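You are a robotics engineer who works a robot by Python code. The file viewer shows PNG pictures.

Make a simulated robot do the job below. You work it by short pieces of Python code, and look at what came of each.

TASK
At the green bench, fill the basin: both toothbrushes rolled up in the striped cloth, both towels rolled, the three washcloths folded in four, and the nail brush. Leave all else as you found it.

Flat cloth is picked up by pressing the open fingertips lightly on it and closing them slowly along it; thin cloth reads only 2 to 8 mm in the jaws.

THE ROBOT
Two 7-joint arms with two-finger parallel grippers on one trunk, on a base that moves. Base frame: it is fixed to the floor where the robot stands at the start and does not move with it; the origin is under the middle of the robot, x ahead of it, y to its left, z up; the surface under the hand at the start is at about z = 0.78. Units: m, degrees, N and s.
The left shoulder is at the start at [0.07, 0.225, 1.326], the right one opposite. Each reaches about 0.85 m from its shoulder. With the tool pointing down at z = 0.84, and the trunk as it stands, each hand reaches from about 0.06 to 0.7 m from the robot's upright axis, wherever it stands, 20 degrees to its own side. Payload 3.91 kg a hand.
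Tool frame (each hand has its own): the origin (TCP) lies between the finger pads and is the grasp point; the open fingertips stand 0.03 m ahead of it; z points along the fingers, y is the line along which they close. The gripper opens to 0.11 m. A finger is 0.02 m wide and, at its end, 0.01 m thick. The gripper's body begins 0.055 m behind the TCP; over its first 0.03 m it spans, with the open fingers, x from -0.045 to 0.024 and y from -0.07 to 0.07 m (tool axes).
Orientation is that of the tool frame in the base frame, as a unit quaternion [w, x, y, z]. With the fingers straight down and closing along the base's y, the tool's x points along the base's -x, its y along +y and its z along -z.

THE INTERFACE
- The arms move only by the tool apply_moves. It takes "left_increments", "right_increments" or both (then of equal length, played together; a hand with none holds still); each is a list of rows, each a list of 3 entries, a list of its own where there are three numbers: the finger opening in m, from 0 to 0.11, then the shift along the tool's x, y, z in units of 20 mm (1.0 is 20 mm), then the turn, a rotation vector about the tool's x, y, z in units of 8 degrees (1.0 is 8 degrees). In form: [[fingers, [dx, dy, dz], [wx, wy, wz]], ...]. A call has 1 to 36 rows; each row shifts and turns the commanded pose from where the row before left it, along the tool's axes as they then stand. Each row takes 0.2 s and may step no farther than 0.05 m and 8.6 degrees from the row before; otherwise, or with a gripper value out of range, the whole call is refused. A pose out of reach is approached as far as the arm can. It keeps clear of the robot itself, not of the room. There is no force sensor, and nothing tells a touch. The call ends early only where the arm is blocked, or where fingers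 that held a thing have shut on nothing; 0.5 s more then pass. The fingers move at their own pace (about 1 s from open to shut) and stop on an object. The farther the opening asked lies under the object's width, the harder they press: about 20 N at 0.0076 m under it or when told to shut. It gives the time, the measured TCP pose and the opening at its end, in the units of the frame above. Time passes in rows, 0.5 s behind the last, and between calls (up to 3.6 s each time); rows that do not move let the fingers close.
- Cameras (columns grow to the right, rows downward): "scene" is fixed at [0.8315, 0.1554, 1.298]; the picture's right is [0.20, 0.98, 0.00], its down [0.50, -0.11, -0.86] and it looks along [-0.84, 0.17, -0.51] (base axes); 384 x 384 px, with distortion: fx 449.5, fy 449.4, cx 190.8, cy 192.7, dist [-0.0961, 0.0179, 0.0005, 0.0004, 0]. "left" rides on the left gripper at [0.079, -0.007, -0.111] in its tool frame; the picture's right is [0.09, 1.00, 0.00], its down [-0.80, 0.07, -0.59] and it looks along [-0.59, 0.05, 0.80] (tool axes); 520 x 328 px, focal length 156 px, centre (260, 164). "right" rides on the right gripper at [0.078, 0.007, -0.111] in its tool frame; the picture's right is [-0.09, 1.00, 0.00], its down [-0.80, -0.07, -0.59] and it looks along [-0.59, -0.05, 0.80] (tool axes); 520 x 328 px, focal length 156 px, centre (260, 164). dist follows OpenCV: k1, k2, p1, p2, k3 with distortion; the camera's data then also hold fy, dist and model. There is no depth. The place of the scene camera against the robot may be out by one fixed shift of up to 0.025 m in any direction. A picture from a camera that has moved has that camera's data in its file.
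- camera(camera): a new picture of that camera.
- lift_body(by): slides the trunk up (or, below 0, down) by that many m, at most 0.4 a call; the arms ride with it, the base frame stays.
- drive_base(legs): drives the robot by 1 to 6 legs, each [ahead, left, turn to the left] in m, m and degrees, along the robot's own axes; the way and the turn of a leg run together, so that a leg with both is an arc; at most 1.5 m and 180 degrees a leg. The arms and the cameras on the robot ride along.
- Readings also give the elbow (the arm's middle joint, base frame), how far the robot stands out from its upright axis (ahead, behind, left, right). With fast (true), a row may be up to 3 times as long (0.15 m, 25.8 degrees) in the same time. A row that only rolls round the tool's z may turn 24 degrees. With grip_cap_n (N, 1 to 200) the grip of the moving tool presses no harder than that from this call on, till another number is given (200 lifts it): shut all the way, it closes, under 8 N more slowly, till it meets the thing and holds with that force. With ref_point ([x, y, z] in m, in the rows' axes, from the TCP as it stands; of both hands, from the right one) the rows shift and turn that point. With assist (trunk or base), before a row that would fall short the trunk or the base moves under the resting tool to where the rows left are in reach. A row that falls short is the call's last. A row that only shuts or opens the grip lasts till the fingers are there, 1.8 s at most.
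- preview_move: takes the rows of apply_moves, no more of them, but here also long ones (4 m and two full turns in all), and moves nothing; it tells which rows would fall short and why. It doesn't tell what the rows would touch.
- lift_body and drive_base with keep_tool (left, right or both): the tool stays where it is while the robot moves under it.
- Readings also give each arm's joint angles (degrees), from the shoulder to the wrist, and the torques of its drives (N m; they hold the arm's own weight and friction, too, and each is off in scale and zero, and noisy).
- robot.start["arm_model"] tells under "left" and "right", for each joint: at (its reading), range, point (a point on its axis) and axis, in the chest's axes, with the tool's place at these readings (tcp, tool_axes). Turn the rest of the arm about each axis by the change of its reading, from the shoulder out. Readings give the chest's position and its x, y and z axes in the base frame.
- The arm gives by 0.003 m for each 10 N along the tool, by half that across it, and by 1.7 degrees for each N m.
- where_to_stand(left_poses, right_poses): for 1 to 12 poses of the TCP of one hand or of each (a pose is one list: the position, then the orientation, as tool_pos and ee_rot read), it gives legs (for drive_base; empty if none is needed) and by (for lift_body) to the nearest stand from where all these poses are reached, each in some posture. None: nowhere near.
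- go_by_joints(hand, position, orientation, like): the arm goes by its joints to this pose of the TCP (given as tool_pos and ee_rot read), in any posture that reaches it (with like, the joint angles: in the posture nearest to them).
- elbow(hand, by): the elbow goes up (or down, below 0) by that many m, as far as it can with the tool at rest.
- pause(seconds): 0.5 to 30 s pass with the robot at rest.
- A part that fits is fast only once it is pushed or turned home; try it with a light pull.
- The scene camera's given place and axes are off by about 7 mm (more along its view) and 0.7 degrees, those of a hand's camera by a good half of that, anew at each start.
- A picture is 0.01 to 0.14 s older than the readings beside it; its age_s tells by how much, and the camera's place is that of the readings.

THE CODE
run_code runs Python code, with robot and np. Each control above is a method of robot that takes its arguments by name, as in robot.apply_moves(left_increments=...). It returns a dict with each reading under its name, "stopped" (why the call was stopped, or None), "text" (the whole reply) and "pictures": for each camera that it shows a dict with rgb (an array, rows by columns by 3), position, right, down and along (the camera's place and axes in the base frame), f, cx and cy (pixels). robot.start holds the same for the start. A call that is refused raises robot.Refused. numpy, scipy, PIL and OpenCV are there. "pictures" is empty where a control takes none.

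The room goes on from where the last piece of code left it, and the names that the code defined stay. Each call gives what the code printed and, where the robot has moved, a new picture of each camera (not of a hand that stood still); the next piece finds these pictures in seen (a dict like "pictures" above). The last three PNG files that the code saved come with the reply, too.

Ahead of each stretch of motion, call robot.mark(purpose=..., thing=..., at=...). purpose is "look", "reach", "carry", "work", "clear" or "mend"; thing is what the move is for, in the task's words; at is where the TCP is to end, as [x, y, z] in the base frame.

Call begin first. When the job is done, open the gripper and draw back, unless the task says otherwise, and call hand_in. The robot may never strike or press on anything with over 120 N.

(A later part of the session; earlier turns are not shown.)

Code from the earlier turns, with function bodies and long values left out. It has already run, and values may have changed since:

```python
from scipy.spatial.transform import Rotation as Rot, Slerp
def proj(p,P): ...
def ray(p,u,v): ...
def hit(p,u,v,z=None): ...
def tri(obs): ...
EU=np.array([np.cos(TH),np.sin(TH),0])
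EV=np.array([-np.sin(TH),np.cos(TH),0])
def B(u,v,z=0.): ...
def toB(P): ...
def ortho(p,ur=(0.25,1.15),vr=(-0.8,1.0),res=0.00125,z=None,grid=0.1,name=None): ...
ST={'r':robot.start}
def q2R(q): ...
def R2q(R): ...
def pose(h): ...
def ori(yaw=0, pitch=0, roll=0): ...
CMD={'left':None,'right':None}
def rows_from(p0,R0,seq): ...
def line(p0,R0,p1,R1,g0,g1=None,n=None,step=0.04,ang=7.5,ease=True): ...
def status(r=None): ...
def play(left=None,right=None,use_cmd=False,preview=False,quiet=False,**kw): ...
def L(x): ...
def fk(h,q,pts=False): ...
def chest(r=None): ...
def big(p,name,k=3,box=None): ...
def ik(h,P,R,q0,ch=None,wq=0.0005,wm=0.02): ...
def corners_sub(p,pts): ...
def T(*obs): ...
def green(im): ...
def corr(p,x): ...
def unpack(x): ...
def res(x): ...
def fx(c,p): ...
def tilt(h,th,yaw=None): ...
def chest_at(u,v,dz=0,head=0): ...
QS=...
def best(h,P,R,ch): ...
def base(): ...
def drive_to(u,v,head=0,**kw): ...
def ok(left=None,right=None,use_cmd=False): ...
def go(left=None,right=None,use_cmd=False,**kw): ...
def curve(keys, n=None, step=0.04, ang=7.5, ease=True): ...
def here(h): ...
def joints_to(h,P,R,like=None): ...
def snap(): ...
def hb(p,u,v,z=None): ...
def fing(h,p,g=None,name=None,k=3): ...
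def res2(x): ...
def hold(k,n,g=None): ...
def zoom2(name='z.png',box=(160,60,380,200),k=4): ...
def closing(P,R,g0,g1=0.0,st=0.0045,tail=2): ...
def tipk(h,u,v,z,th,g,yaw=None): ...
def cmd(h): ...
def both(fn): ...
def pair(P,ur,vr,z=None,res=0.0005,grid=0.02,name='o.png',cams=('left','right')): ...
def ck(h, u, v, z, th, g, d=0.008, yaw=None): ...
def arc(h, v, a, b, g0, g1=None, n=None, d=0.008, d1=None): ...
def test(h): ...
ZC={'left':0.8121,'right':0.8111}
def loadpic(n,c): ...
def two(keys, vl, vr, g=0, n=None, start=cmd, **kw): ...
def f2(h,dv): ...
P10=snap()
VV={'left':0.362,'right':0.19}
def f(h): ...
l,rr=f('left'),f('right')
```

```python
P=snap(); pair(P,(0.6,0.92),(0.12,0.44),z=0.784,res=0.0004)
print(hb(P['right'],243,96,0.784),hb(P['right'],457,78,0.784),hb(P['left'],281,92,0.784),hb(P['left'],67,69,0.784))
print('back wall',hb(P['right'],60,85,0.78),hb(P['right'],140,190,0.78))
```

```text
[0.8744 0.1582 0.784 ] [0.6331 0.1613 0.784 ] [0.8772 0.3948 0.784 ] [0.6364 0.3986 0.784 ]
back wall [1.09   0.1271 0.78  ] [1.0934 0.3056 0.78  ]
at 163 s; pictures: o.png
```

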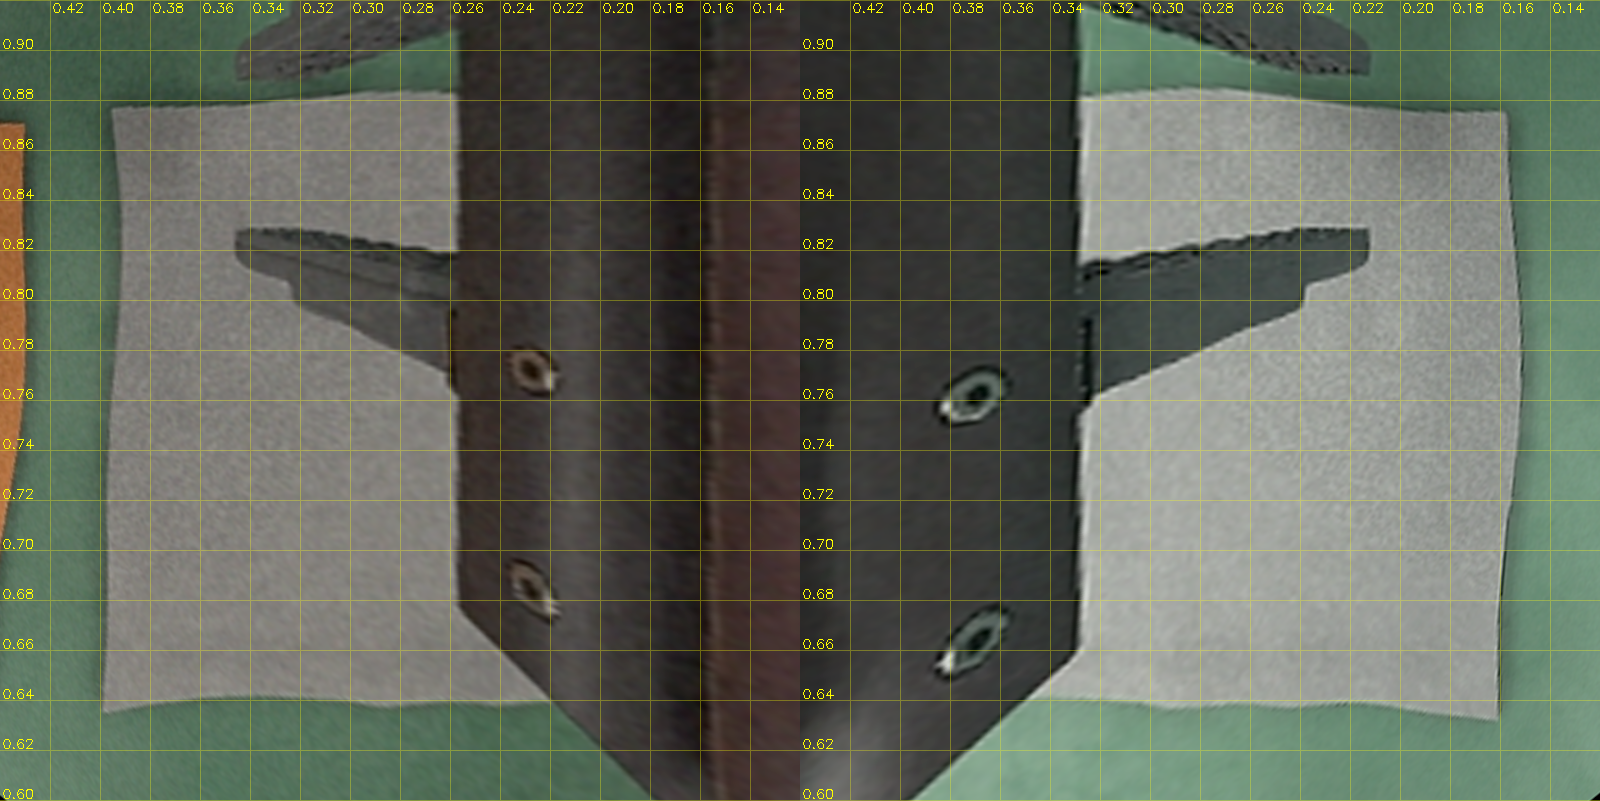

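```python
VV={'left':0.355,'right':0.198}
def f(h,u):
    s=curve([here(h),(B(u,VV[h],0.824),tilt(h,0),0.034)],n=5)
    s+=line(*s[-1][:2],B(u,VV[h],ZC[h]-0.0005),tilt(h,0),0.034,n=3)
    s+=hold(s[-1],1)+closing(*s[-1],st=0.007,tail=1)
    return s
r=go(f('left',0.856),f('right',0.853)); print(r['left_joint torques'],r['right_joint torques'])
```

```text
left uvz [0.8567 0.3546 0.8143] z-axis [-0. -0. -1.] y-axis [ 1. -0. -0.] w 0.007 j [29.3, -4.8, -12.5, 52.9, -14.6, -82.2, -61.9]
right uvz [0.8529 0.198  0.8134] z-axis [ 0.  0. -1.] y-axis [-1.  0. -0.] w 0.0081 j [68.0, -4.4, -107.6, 27.2, -63.0, 3.1, 35.3]
t 173.4 base uv [0.276 0.258] head -0.6 chest z 1.3236 stopped None
[13.55, -2.03, 0.04, 7.1, -0.04, 0.24, 0.0] [16.93, -0.96, 2.38, -1.2, 0.1, -0.28, -0.02]
at 173 s; pictures: scene, right, left
```

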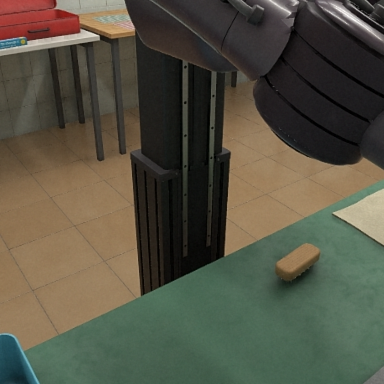

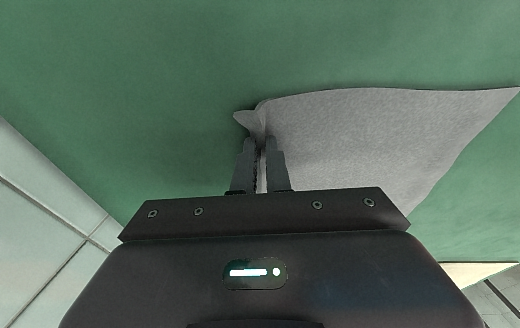

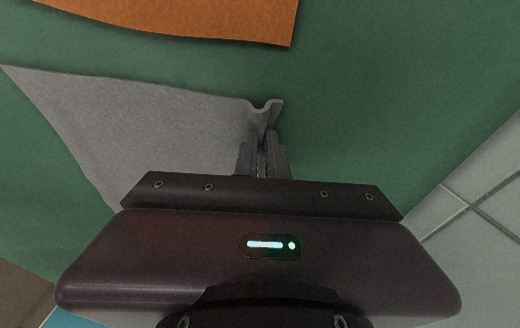

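```python
zoom2(box=(170,80,350,200),k=5); P=snap(); pair(P,(0.6,0.92),(0.12,0.44),z=0.784,res=0.0004)
```

```text
at 173 s; pictures: z.png, o.png
```

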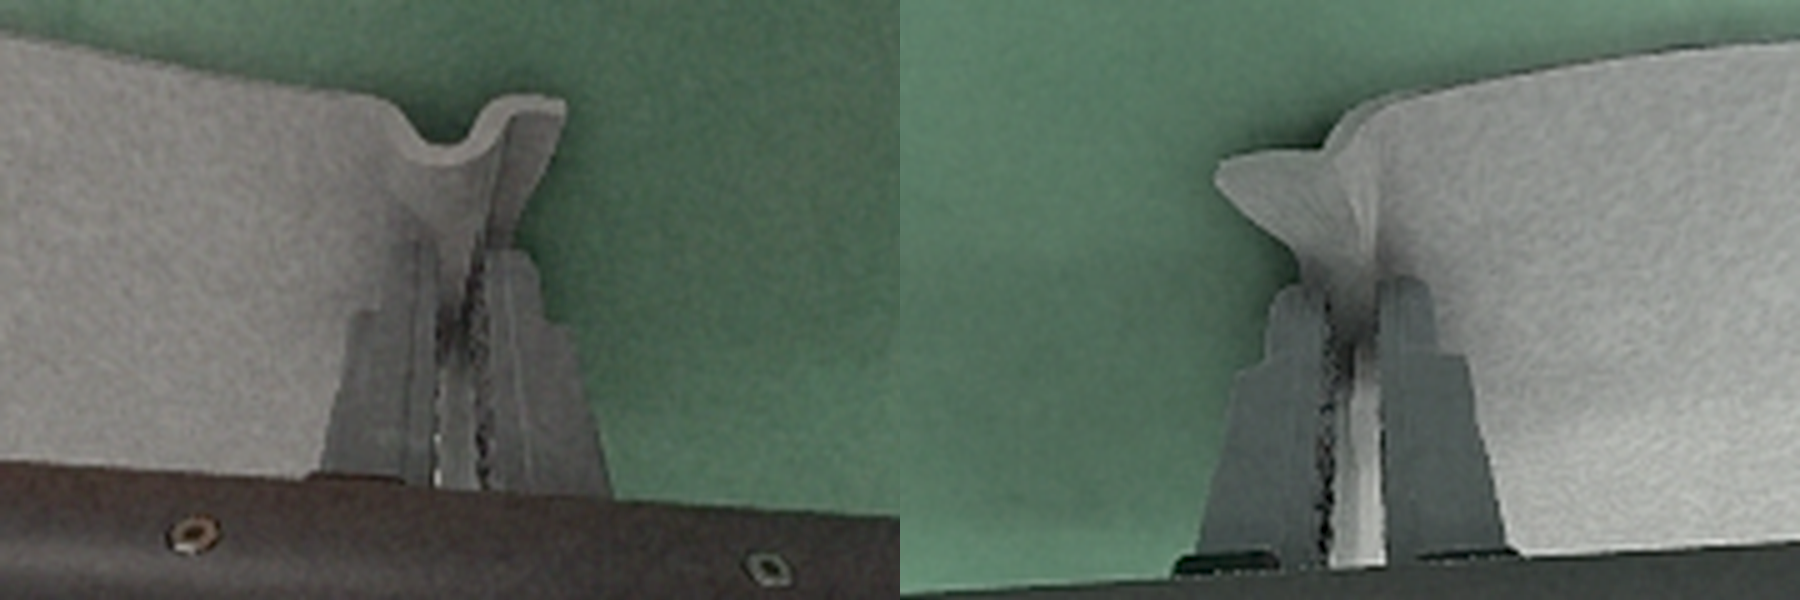

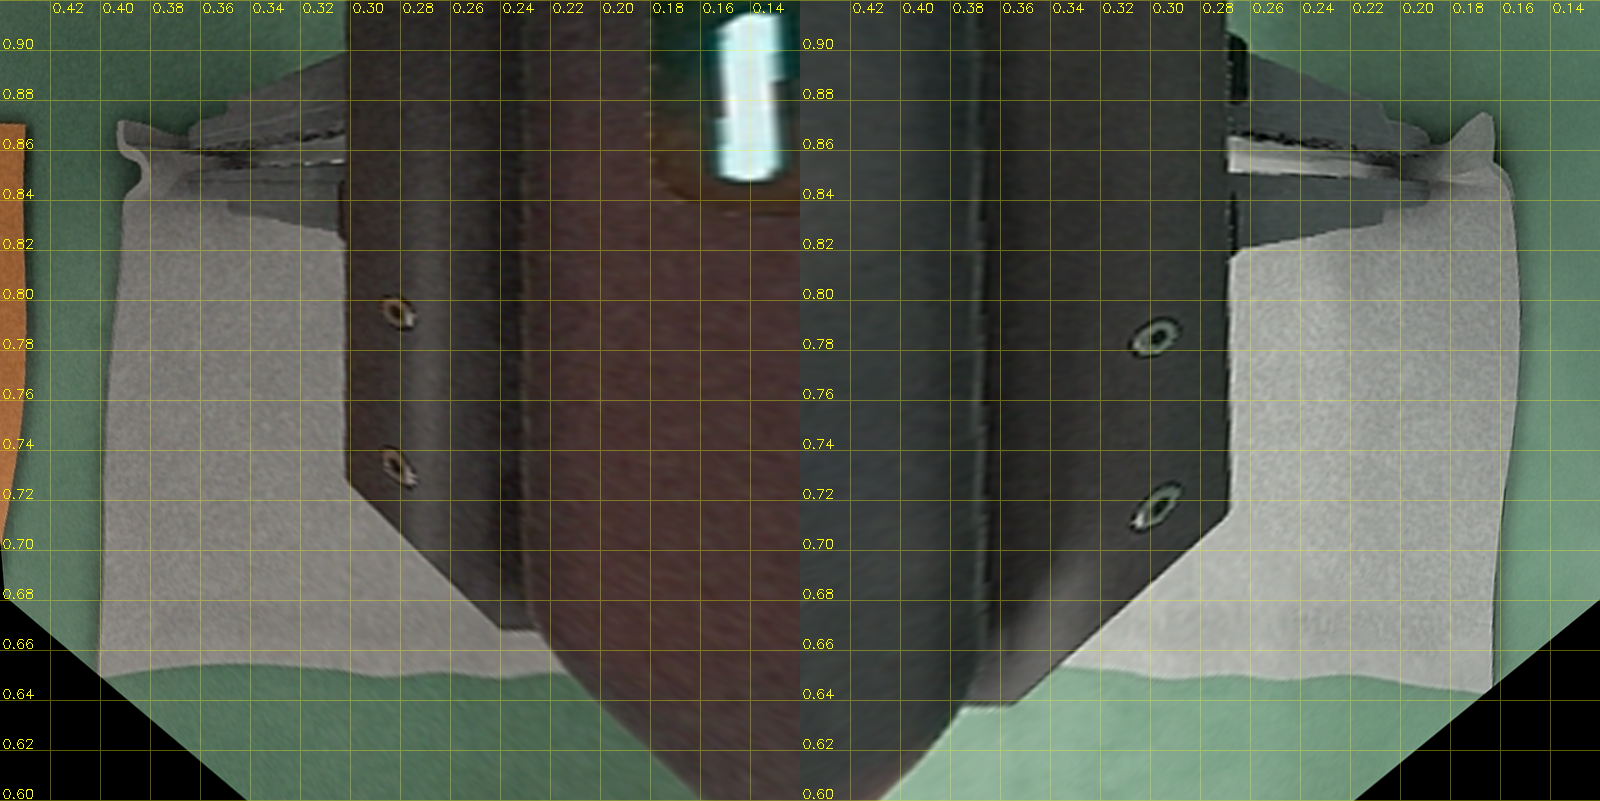

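```python
robot.mark(purpose='work',thing='fold the grey washcloth in half',at=L(B(0.665,0.36,0.82)))
def fold1(h,u0,u1,v0,v1,H=0.075):
    D=u0-u1
    ks=[(u0-0.11*D,0.785+0.55*H,4,0.1),(u0-0.45*D,0.785+H,14,0.5),(u0-0.8*D,0.785+0.78*H,27,0.85),(u0-0.96*D,0.812,37,1),(u1,0.80,40,1)]
    s=curve([cmd(h)]+[tipk(h,u,v0+(v1-v0)*k,z,t,0) for u,z,t,k in ks],n=15)
    s+=hold(s[-1],1)+hold(s[-1],2,0.022)
    s+=curve([s[-1],tipk(h,u1-0.022,v1,0.815,38,0.022),tipk(h,u1-0.02,v1,0.85,20,0.034)],n=6)
    return s
l=fold1('left',0.856,0.686,0.355,0.360); rr=fold1('right',0.853,0.681,0.198,0.203)
r=go(l,rr,use_cmd=True)
```

```text
left uvz [0.655  0.3598 0.8788] z-axis [ 0.34 -0.   -0.94] y-axis [0.94 0.   0.34] w 0.0351 j [-9.8, 25.9, -36.9, 118.5, -0.1, -79.7, -45.1]
right uvz [0.6489 0.2016 0.8781] z-axis [ 0.35  0.   -0.94] y-axis [-0.94  0.   -0.35] w 0.0324 j [58.3, 28.4, -96.5, 109.6, -71.7, -53.2, 74.2]
t 179.9 base uv [0.276 0.258] head -0.6 chest z 1.324 stopped None
at 180 s; pictures: scene, right, left
```

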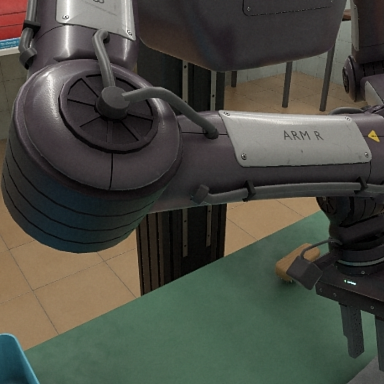

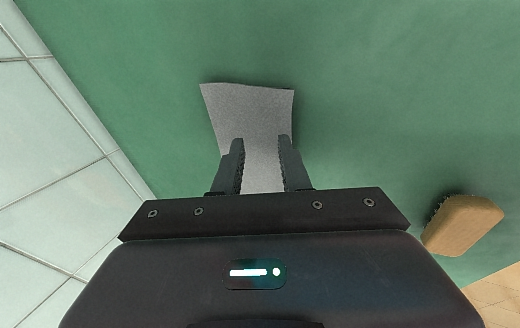

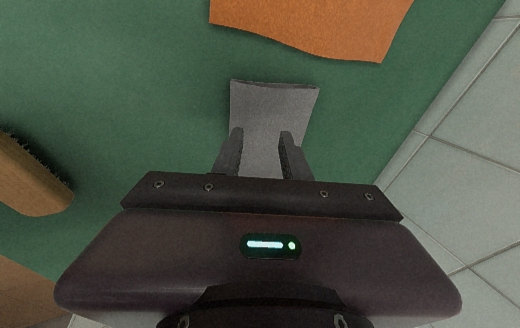

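```python
zoom2(box=(170,60,370,200),k=4); P=snap(); pair(P,(0.6,0.82),(0.12,0.44),z=0.787,res=0.0004)
```

```text
at 180 s; pictures: z.png, o.png
```

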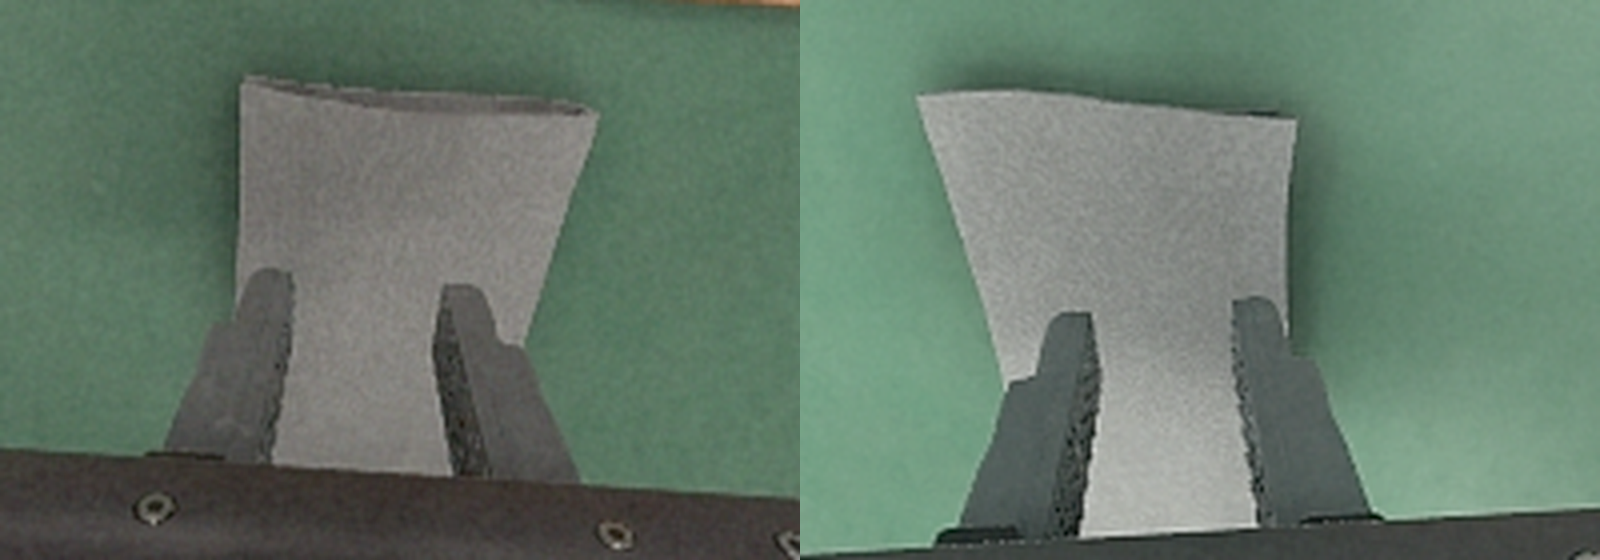

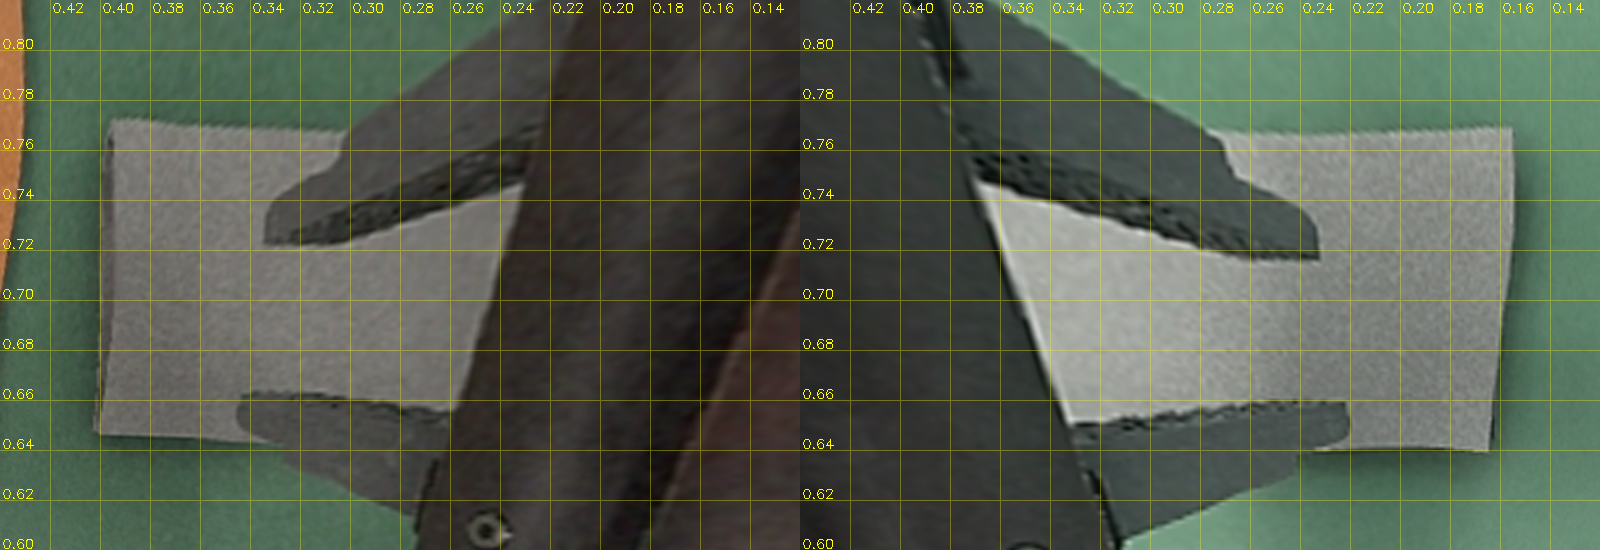

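```python
robot.mark(purpose='reach',thing='right end of the half-folded grey washcloth',at=L(B(0.70,0.187,0.815)))
def tk(u,v,z,R,g): return (B(u,v,z)-R.apply([0,0,0.03]),R,g)
rr=curve([here('right'),tk(0.72,0.03,0.91,ori(60,12),0.05),tk(0.80,-0.10,0.93,ori(0,8),0.06)],n=16)
l=hold(here('left'),2)+curve([here('left'),tk(0.69,0.27,0.855,ori(-45,8),0.042),tk(0.70,0.19,0.825,ori(0),0.042),tk(0.70,0.187,0.797,ori(0),0.042)],n=16)
l+=line(*l[-1][:2],B(0.70,0.187,0.8145),ori(0),0.042,n=3)
r=go(l,rr)
```

```text
PREVIEW: left hand would fall short: row 16, 17, 18, 20, 21 (row 16: the arm would meet the robot's body; short by 0.006 m and 4.0 degrees; the last pose is in reach with the trunk moved by -0.3 m; with assist the robot looks for a place from which the rows are in reach)
Traceback (most recent call last):
  File "code70", line 7, in <module>
    r=go(l,rr)
  File "code15", line 21, in go
    if not ok(left,right,use_cmd): raise Exception('not in reach')
                                   ^^^^^^^^^^^^^^^^^^^^^^^^^^^^^^^
Exception: not in reach
at 180 s; pictures: scene
```

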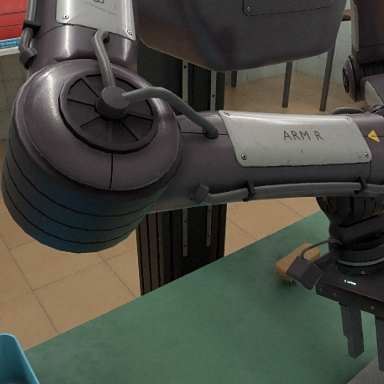

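```python
def lpath(y):
    l=hold(here('left'),2)+curve([here('left'),tk(0.69,0.27,0.855,ori((y-90)/2,0),0.042),tk(0.70,0.19,0.825,ori(y),0.042),tk(0.70,0.187,0.797,ori(y),0.042)],n=17)
    l+=line(*l[-1][:2],B(0.70,0.187,0.8145),ori(y),0.042,n=3); return l
for y in (0,-180): print(y,ok(lpath(y),rr))
for q0 in QS['left']:
    for y in (0,-180):
        q,e,a,m=ik('left',B(0.70,0.187,0.8145),ori(y),q0); print(y,q.round(0),round(e,4),round(m))
```

```text
PREVIEW: left hand would fall short: row 11, 12, 13, 14, 15, 16, 17, 18 (row 11: the arm would meet the robot's body; short by 0.012 m and 6.0 degrees; the last pose is in reach with the trunk moved by -0.3 m; with assist the robot looks for a place from which the rows are in reach)
0 False
PREVIEW: left hand would fall short: row 16, 17, 18 (row 16: the arm would meet the robot's body; short by 0.01 m and 5.0 degrees; the last pose is in reach with the trunk moved by -0.3 m; with assist the robot looks for a place from which the rows are in reach)
-180 False
0 [ 18.  -8. -35.  67. -47. -85.  84.] 0.0 15
-180 [  64.   -4. -104.   60.  -66.  -16.  -25.] 0.0 18
0 [ 18.  -8. -35.  67. -48. -85.  84.] 0.0 15
-180 [-66. 147.  34. 122. -18.  -3. -13.] 0.2134 0
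0 [ 18.  -8. -35.  67. -47. -85.  83.] 0.0 15
-180 [ 20.  -8. -35.  65. -52. -84. -92.] 0.0 15
at 180 s; pictures: scene
```

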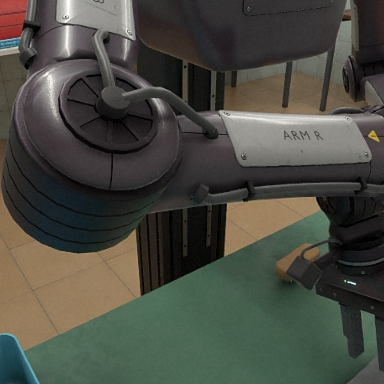

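```python
l=curve([here('left'),tk(0.69,0.30,0.85,ori(-20,4),0.042)],n=14)
rr=curve([here('right'),tk(0.72,0.03,0.91,ori(60,12),0.05),tk(0.80,-0.10,0.93,ori(0,8),0.06)],n=16)
r=go(l,rr)
l=curve([here('left'),tk(0.70,0.20,0.83,ori(0),0.042),tk(0.70,0.187,0.797,ori(0),0.042)],n=8)
l+=line(*l[-1][:2],B(0.70,0.187,0.8145),ori(0),0.042,n=3)
print(ok(l))
```

```text
left uvz [0.6872 0.2999 0.8792] z-axis [ 0.06 -0.02 -1.  ] y-axis [0.34 0.94 0.  ] w 0.041 j [-2.2, -0.1, -25.5, 102.6, -13.0, -96.9, 18.8]
right uvz [ 0.7966 -0.1006  0.9592] z-axis [ 0.14 -0.   -0.99] y-axis [-0.  1. -0.] w 0.0608 j [65.5, 60.4, -74.6, 86.8, -75.6, -14.8, 111.7]
t 185.3 base uv [0.276 0.258] head -0.6 chest z 1.3237 stopped None
PREVIEW: left hand would fall short: row 6, 7, 8 (row 6: the arm would meet the robot's body; short by 0.006 m and 1.0 degrees; another posture of the arm reaches the last pose; with assist the robot looks for a place from which the rows are in reach)
False
at 185 s; pictures: scene, right, left
```

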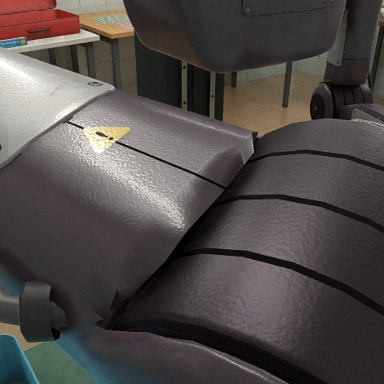

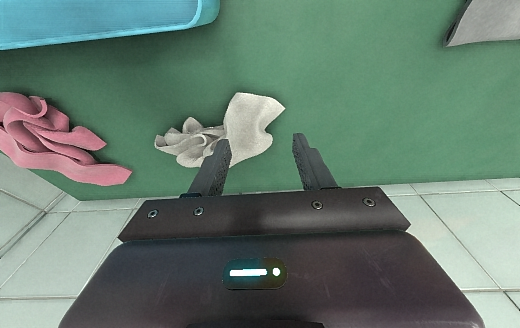

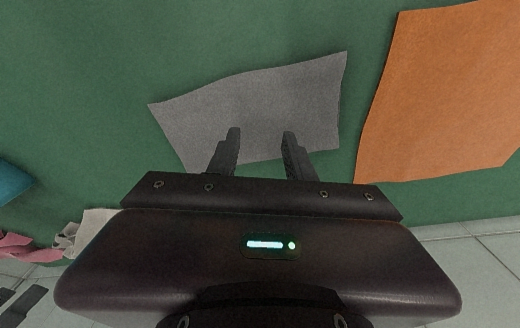

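```python
P11=snap()
q,e,a,m=ik('left',B(0.70,0.195,0.885),ori(0),[64,10,-100,80,-66,-16,140]); print(q.round(0),e,m)
print(hb(P11['left'],147,104,0.787),hb(P11['left'],183,170,0.787),hb(P11['left'],347,50,0.787),hb(P11['left'],340,148,0.787))
for q0 in ([40,10,-70,80,-60,-50,110],[30,15,-60,80,-50,-60,90]):
    print(ik('left',B(0.70,0.187,0.815),ori(0),q0,wq=0.01,wm=0.005)[0].round(0))
```

```text
[  73.    1. -103.   74.  -73.  -13.  164.] 1.8111246322940303e-05 7.885770089111588
[0.6397 0.1635 0.787 ] [0.7515 0.1426 0.787 ] [0.6476 0.4029 0.787 ] [0.7741 0.403  0.787 ]
[ 40.  -3. -61.  57. -76. -56. 129.]
[ 21.  -8. -36.  65. -57. -83.  93.]
at 185 s; pictures: none, as the robot has not moved
```

```python
r=drive_to(0.276,0.13)
l=curve([here('left'),tk(0.70,0.187,0.82,ori(0),0.042),tk(0.70,0.187,0.797,ori(0),0.042)],n=7)
l+=line(*l[-1][:2],B(0.70,0.187,0.8145),ori(0),0.042,n=3)
r=go(l)
```

```text
left uvz [0.6888 0.1739 0.8792] z-axis [ 0.06 -0.02 -1.  ] y-axis [0.33 0.94 0.  ] w 0.041 j [-2.2, -0.1, -25.4, 102.6, -13.0, -96.9, 18.7]
right uvz [ 0.8028 -0.2257  0.9589] z-axis [ 0.14 -0.   -0.99] y-axis [-0.01  1.   -0.  ] w 0.0608 j [65.5, 60.4, -74.6, 86.8, -75.6, -14.8, 111.8]
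t 187.3 base uv [0.283 0.133] head 0.1 chest z 1.3237 stopped None
left uvz [0.7005 0.1869 0.817 ] z-axis [ 0.    0.01 -1.  ] y-axis [-0.    1.    0.01] w 0.041 j [0.7, -0.1, -25.4, 89.9, -4.4, -90.5, 29.7]
right uvz [ 0.8024 -0.2253  0.9593] z-axis [ 0.14 -0.   -0.99] y-axis [-0.02  1.   -0.  ] w 0.0608 j [65.5, 60.4, -74.6, 86.7, -75.5, -14.8, 111.7]
t 189.7 base uv [0.283 0.133] head 0.1 chest z 1.3238 stopped None
at 190 s; pictures: scene, right, left
```

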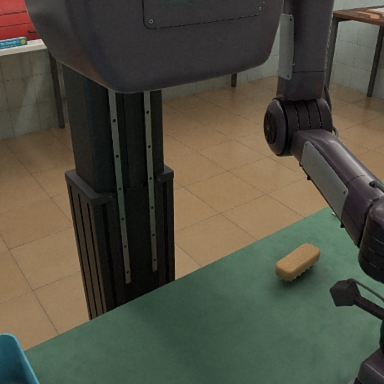

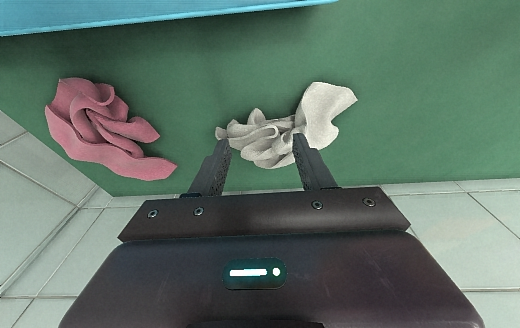

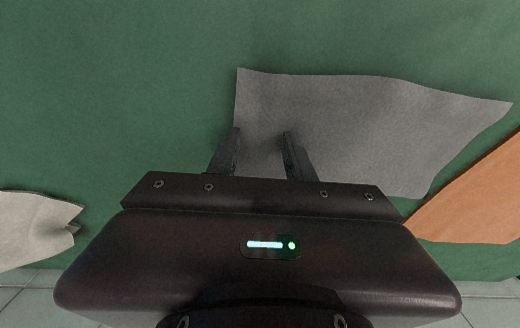

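```python
PW1=snap()
robot.mark(purpose='work',thing='fold the grey washcloth in four',at=L(B(0.70,0.38,0.825)))
r=go(closing(B(0.70,0.187,0.814),ori(0),0.042,st=0.006,tail=1),use_cmd=True)
```

```text
left uvz [0.7009 0.1872 0.8168] z-axis [ 0.  0. -1.] y-axis [-0.  1.  0.] w 0.01 j [0.6, -0.2, -25.2, 90.0, -4.4, -90.3, 29.6]
right uvz [ 0.8026 -0.2253  0.9593] z-axis [ 0.14 -0.   -0.99] y-axis [-0.02  1.   -0.  ] w 0.0608 j [65.5, 60.3, -74.6, 86.7, -75.6, -14.8, 111.7]
t 192.4 base uv [0.283 0.133] head 0.1 chest z 1.3237 stopped None
at 192 s; pictures: scene, left
```

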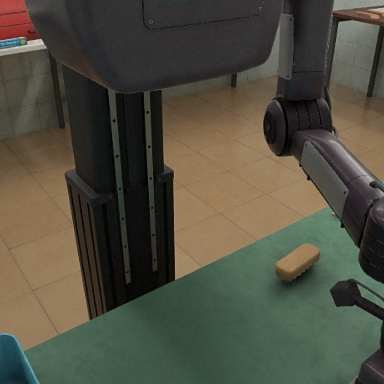

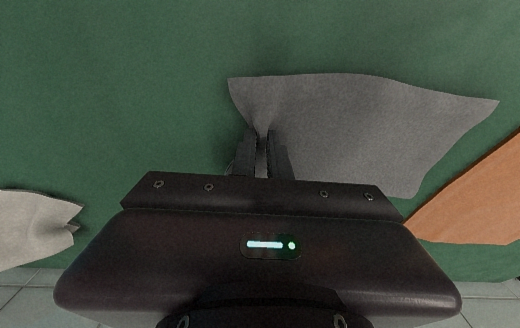

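```python
big(seen['left'],'a.png',k=5,box=(190,40,520,210))
```

```text
at 192 s; pictures: a.png
```

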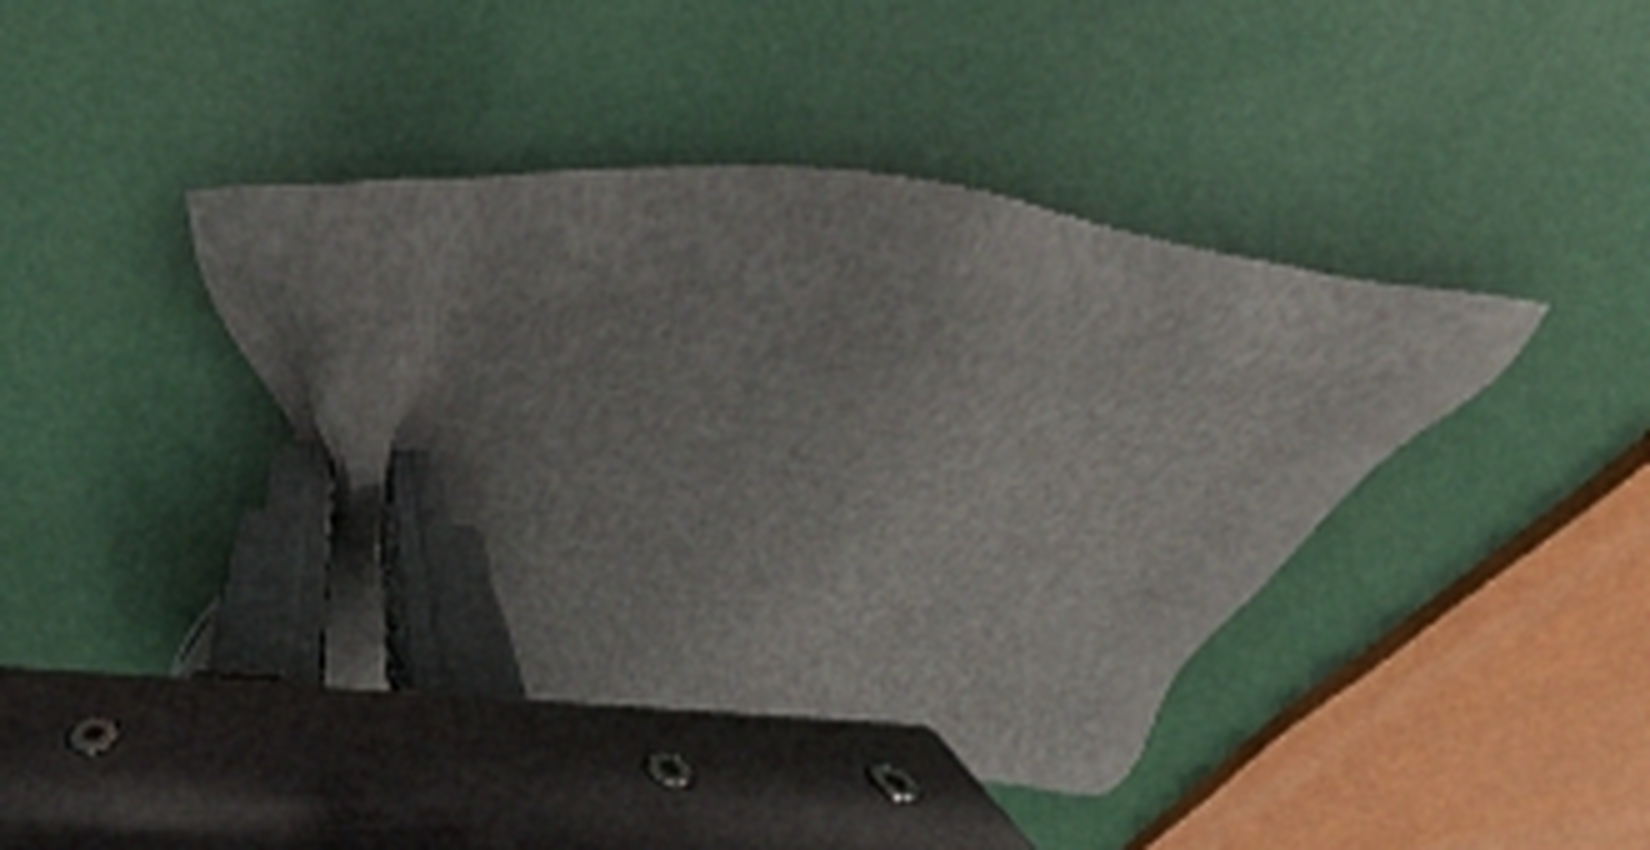

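```python
P=snap(); print(hb(P['left'],499,101,0.787),hb(P['left'],416,197,0.787),hb(P['left'],440,152,0.787))
def fold2(h,u0,u1,v0,v1,H=0.07,sg=1,T=40,yaw=0):
    D=v1-v0
    def R(t): return Rot.from_rotvec(-np.radians(sg*t)*EU)*ori(yaw)
    ks=[(0.11,0.788+0.55*H,0.1),(0.45,0.788+H,0.35),(0.8,0.788+0.8*H,0.68),(0.96,0.819,0.92),(1,0.808,1)]
    s=curve([cmd(h)]+[tk(u0+(u1-u0)*k,v0+D*k,z,R(T*t),0) for k,z,t in ks],n=14)
    s2=hold(s[-1],1)+hold(s[-1],2,0.026)
    s2+=curve([s2[-1],tk(u1,v1+sg*0.028,0.823,R(T-2),0.026),tk(u1,v1+sg*0.025,0.86,R(15),0.04)],n=7)
    return s,s2
s1,s2=fold2('left',0.70,0.704,0.187,0.341)
print(toB(s1[-1][1].apply([0,0,1])))
r=go(s1+s2,use_cmd=True)
```

```text
[0.6476 0.3919 0.787 ] [0.7715 0.4051 0.787 ] [0.7013 0.3814 0.787 ]
[-1.96950250e-17 -6.42787610e-01 -7.66044443e-01]
PREVIEW: left hand would fall short: row 5, 6, 7, 8, 9, 10, 11, 12, 13, 14, 18, 19 (row 5: the arm would meet the robot's body; short by 0.011 m and 2.0 degrees; another posture of the arm reaches the last pose; with assist the robot looks for a place from which the rows are in reach)
Traceback (most recent call last):
  File "code77", line 13, in <module>
    r=go(s1+s2,use_cmd=True)
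  File "code15", line 21, in go
    if not ok(left,right,use_cmd): raise Exception('not in reach')
                                   ^^^^^^^^^^^^^^^^^^^^^^^^^^^^^^^
Exception: not in reach
at 192 s; pictures: scene
```

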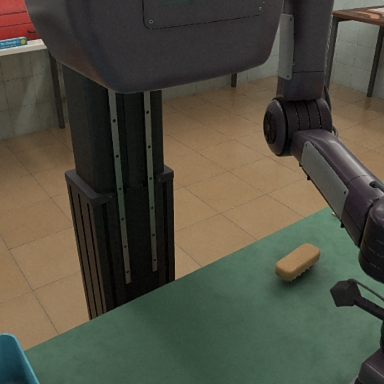

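```python
big(seen['left'],'a.png',k=6,box=(150,40,380,210)); P=snap(); ortho(P['left'],(0.6,0.82),(0.2,0.46),z=0.793,res=0.0003,grid=0.02,name='o.png');
```

```text
at 192 s; pictures: a.png, o.png
```

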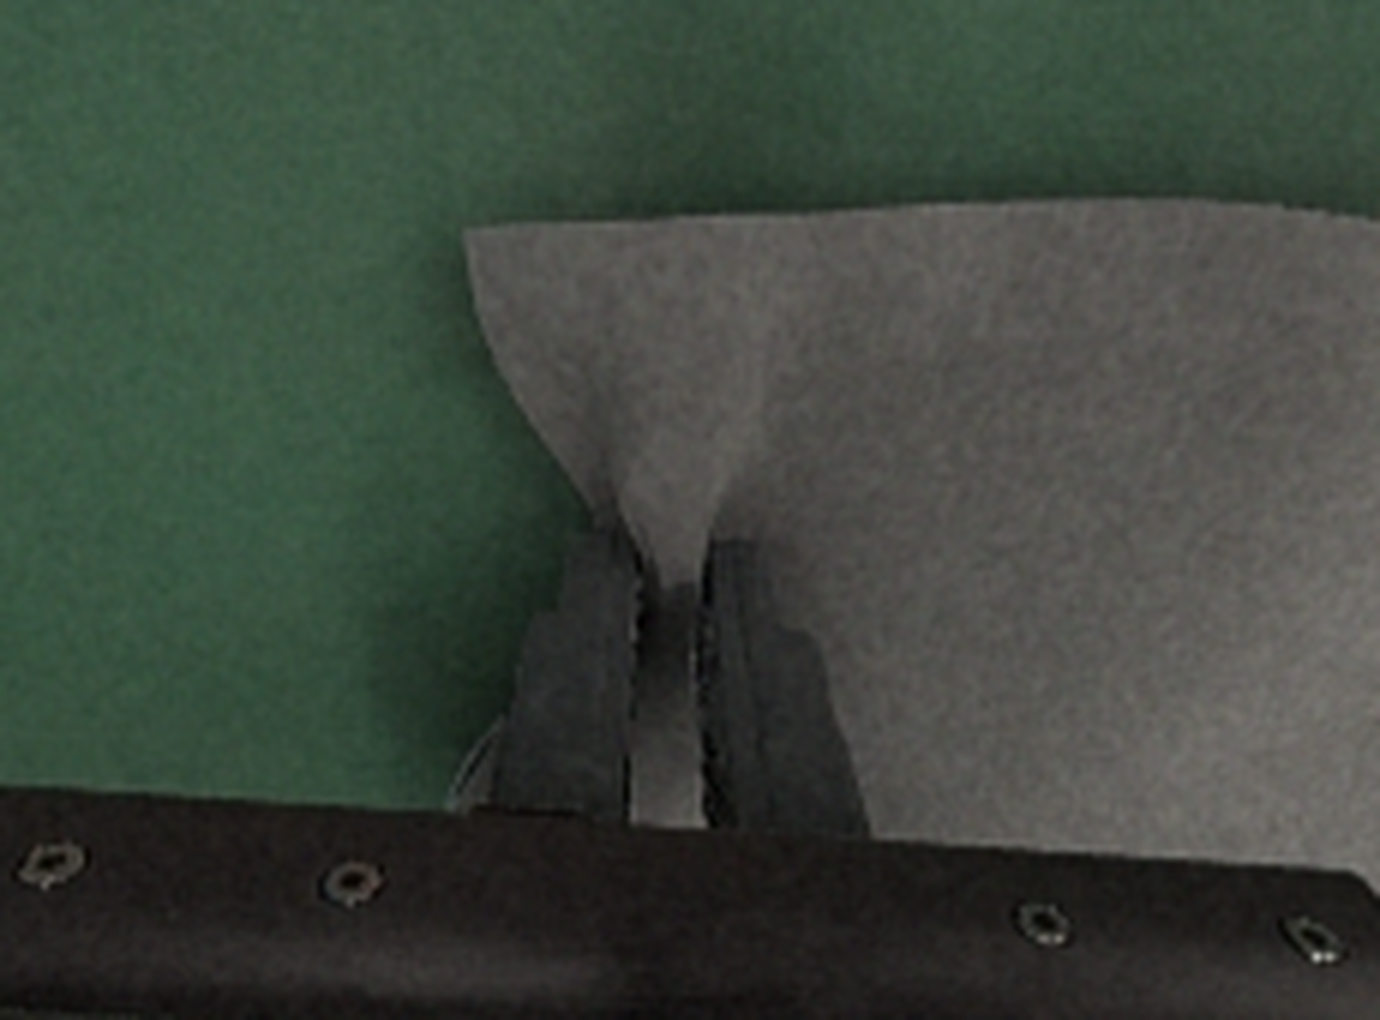

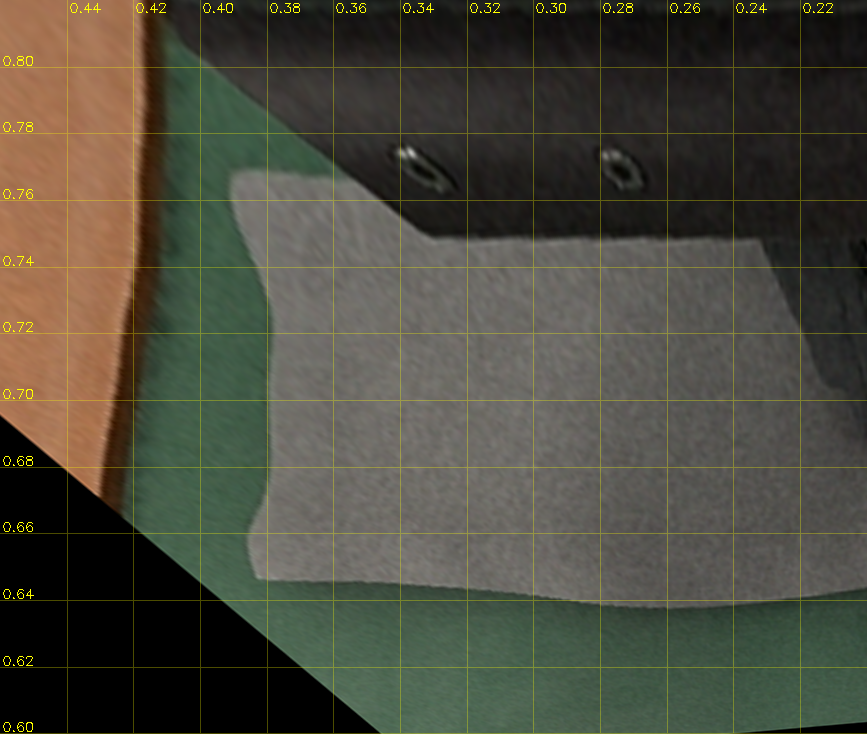

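```python
r=robot.elbow(hand='left',by=0.13); ST['r']=r; status(); print(r['left_elbow'])
CMD['left']=None
s1,s2=fold2('left',0.70,0.704,0.187,0.341)
r=go(s1+s2)
```

```text
left uvz [0.701  0.1867 0.8165] z-axis [ 0.  0. -1.] y-axis [-0.  1.  0.] w 0.01 j [15.2, 2.0, -22.2, 76.3, -83.7, -82.7, 104.7]
right uvz [ 0.8026 -0.2252  0.9592] z-axis [ 0.14 -0.   -0.99] y-axis [-0.02  1.   -0.  ] w 0.0608 j [65.4, 60.4, -74.6, 86.7, -75.5, -14.8, 111.7]
t 194.3 base uv [0.283 0.133] head 0.1 chest z 1.324 stopped None
[0.259, 0.512, 1.039]
PREVIEW: left hand would fall short: row 5, 6, 7, 8, 9, 10, 11, 12, 13, 14, 18, 19 (row 5: the arm would meet the robot's body; short by 0.015 m and 2.0 degrees; another posture of the arm reaches the last pose; with assist the robot looks for a place from which the rows are in reach)
Traceback (most recent call last):
  File "code79", line 5, in <module>
    r=go(s1+s2)
  File "code15", line 21, in go
    if not ok(left,right,use_cmd): raise Exception('not in reach')
                                   ^^^^^^^^^^^^^^^^^^^^^^^^^^^^^^^
Exception: not in reach
at 194 s; pictures: scene
```

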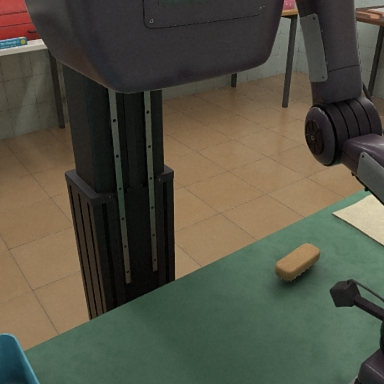

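```python
def fold2(h,u0,u1,v0,v1,H=0.07,sg=1,T=40,yaw=0,Pm=0,Pe=0):
    D=v1-v0
    def R(t,p): return Rot.from_rotvec(-np.radians(sg*t)*EU)*Rot.from_rotvec(-np.radians(p)*EV)*ori(yaw)
    ks=[(0.11,0.788+0.55*H,0.1,0.6*Pm),(0.45,0.788+H,0.35,Pm),(0.8,0.788+0.8*H,0.68,Pm),(0.96,0.819,0.92,(Pm+Pe)/2),(1,0.808,1,Pe)]
    s=curve([cmd(h)]+[tk(u0+(u1-u0)*k,v0+D*k,z,R(T*t,p),0) for k,z,t,p in ks],n=14)
    s2=hold(s[-1],1)+hold(s[-1],2,0.026)
    s2+=curve([s2[-1],tk(u1,v1+sg*0.028,0.823,R(T-2,Pe+4),0.026),tk(u1,v1+sg*0.025,0.86,R(15,15),0.04)],n=7)
    return s,s2
for T_,Pm,Pe in ((40,8,4),(40,14,8),(30,14,8),(40,20,14)):
    s1,s2=fold2('left',0.70,0.704,0.187,0.341,T=T_,Pm=Pm,Pe=Pe); print(T_,Pm,Pe,ok(s1+s2))
```

```text
PREVIEW: left hand would fall short: row 6, 8, 10, 11, 12 (row 6: the arm would meet the robot's body; short by 0.009 m and 1.0 degrees; another posture of the arm reaches the last pose; with assist the robot looks for a place from which the rows are in reach)
40 8 4 False
PREVIEW: left hand would fall short: row 7, 8, 9, 10, 11, 12, 13, 14, 18 (row 7: the arm would meet the robot's body; short by 0.015 m and 3.0 degrees; another posture of the arm reaches the last pose; with assist the robot looks for a place from which the rows are in reach)
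40 14 8 False
PREVIEW: left hand would fall short: row 8, 9, 10, 11, 12, 13, 14, 18, 19 (row 8: the arm would meet the robot's body; short by 0.009 m and 1.0 degrees; another posture of the arm reaches the last pose; with assist the robot looks for a place from which the rows are in reach)
30 14 8 False
40 20 14 True
at 194 s; pictures: scene
```

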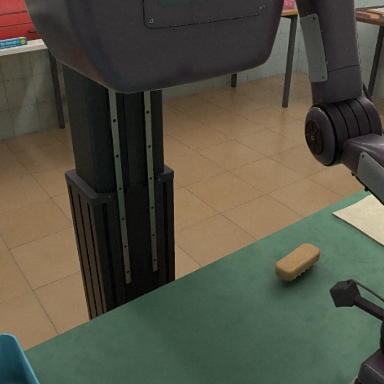

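```python
def lift(by,**kw):
    r=robot.lift_body(by=float(by),**kw); ST['r']=r; CMD['left']=CMD['right']=None; status(); return r
lift(0.10,keep_tool='left')
for T_,Pm,Pe in ((40,0,0),(40,6,2),(40,12,5)):
    s1,s2=fold2('left',0.70,0.704,0.187,0.341,T=T_,Pm=Pm,Pe=Pe)
    if ok(s1+s2): break
print(T_,Pm,Pe)
r=go(s1+s2)
```

```text
left uvz [0.7009 0.1864 0.8168] z-axis [ 0.01  0.   -1.  ] y-axis [-0.  1.  0.] w 0.01 j [21.0, 10.7, -46.0, 62.7, -49.7, -60.6, 88.3]
right uvz [ 0.8018 -0.2259  1.0587] z-axis [ 0.14 -0.   -0.99] y-axis [-0.02  1.   -0.  ] w 0.0608 j [65.4, 60.6, -74.7, 87.0, -75.5, -14.7, 111.8]
t 196.4 base uv [0.283 0.133] head 0.1 chest z 1.4233 stopped None
40 0 0
left uvz [0.6969 0.3741 0.8853] z-axis [ 0.25 -0.25 -0.94] y-axis [ 0.    0.97 -0.26] w 0.0383 j [-6.5, 33.4, -10.4, 92.3, -54.1, -39.2, 72.9]
right uvz [ 0.8029 -0.2255  1.0592] z-axis [ 0.14 -0.   -0.99] y-axis [-0.02  1.   -0.  ] w 0.0608 j [65.5, 60.5, -74.7, 86.8, -75.5, -14.6, 111.6]
t 206.4 base uv [0.283 0.133] head 0.1 chest z 1.4233 stopped None
at 206 s; pictures: scene, right, left
```

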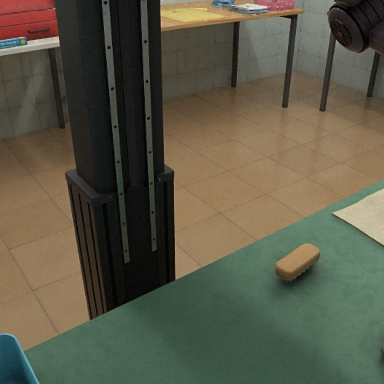

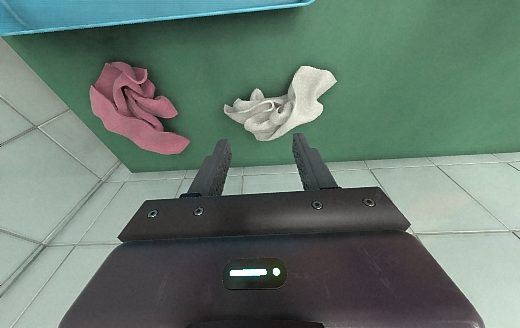

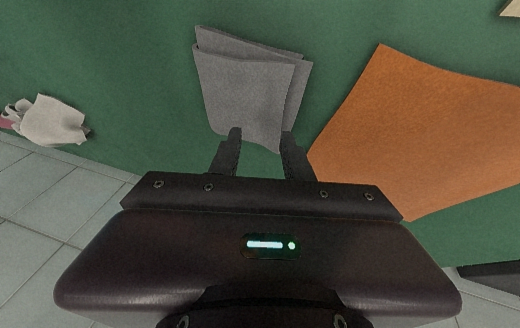

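```python
P12=snap(); big(seen['left'],'a.png',k=7,box=(170,10,340,170)); ortho(P12['left'],(0.6,0.82),(0.2,0.46),z=0.79,res=0.0003,grid=0.02,name='o.png');
big(PW1['right'],'b.png',k=8,box=(200,70,370,180))
```

```text
at 206 s; pictures: a.png, o.png, b.png
```

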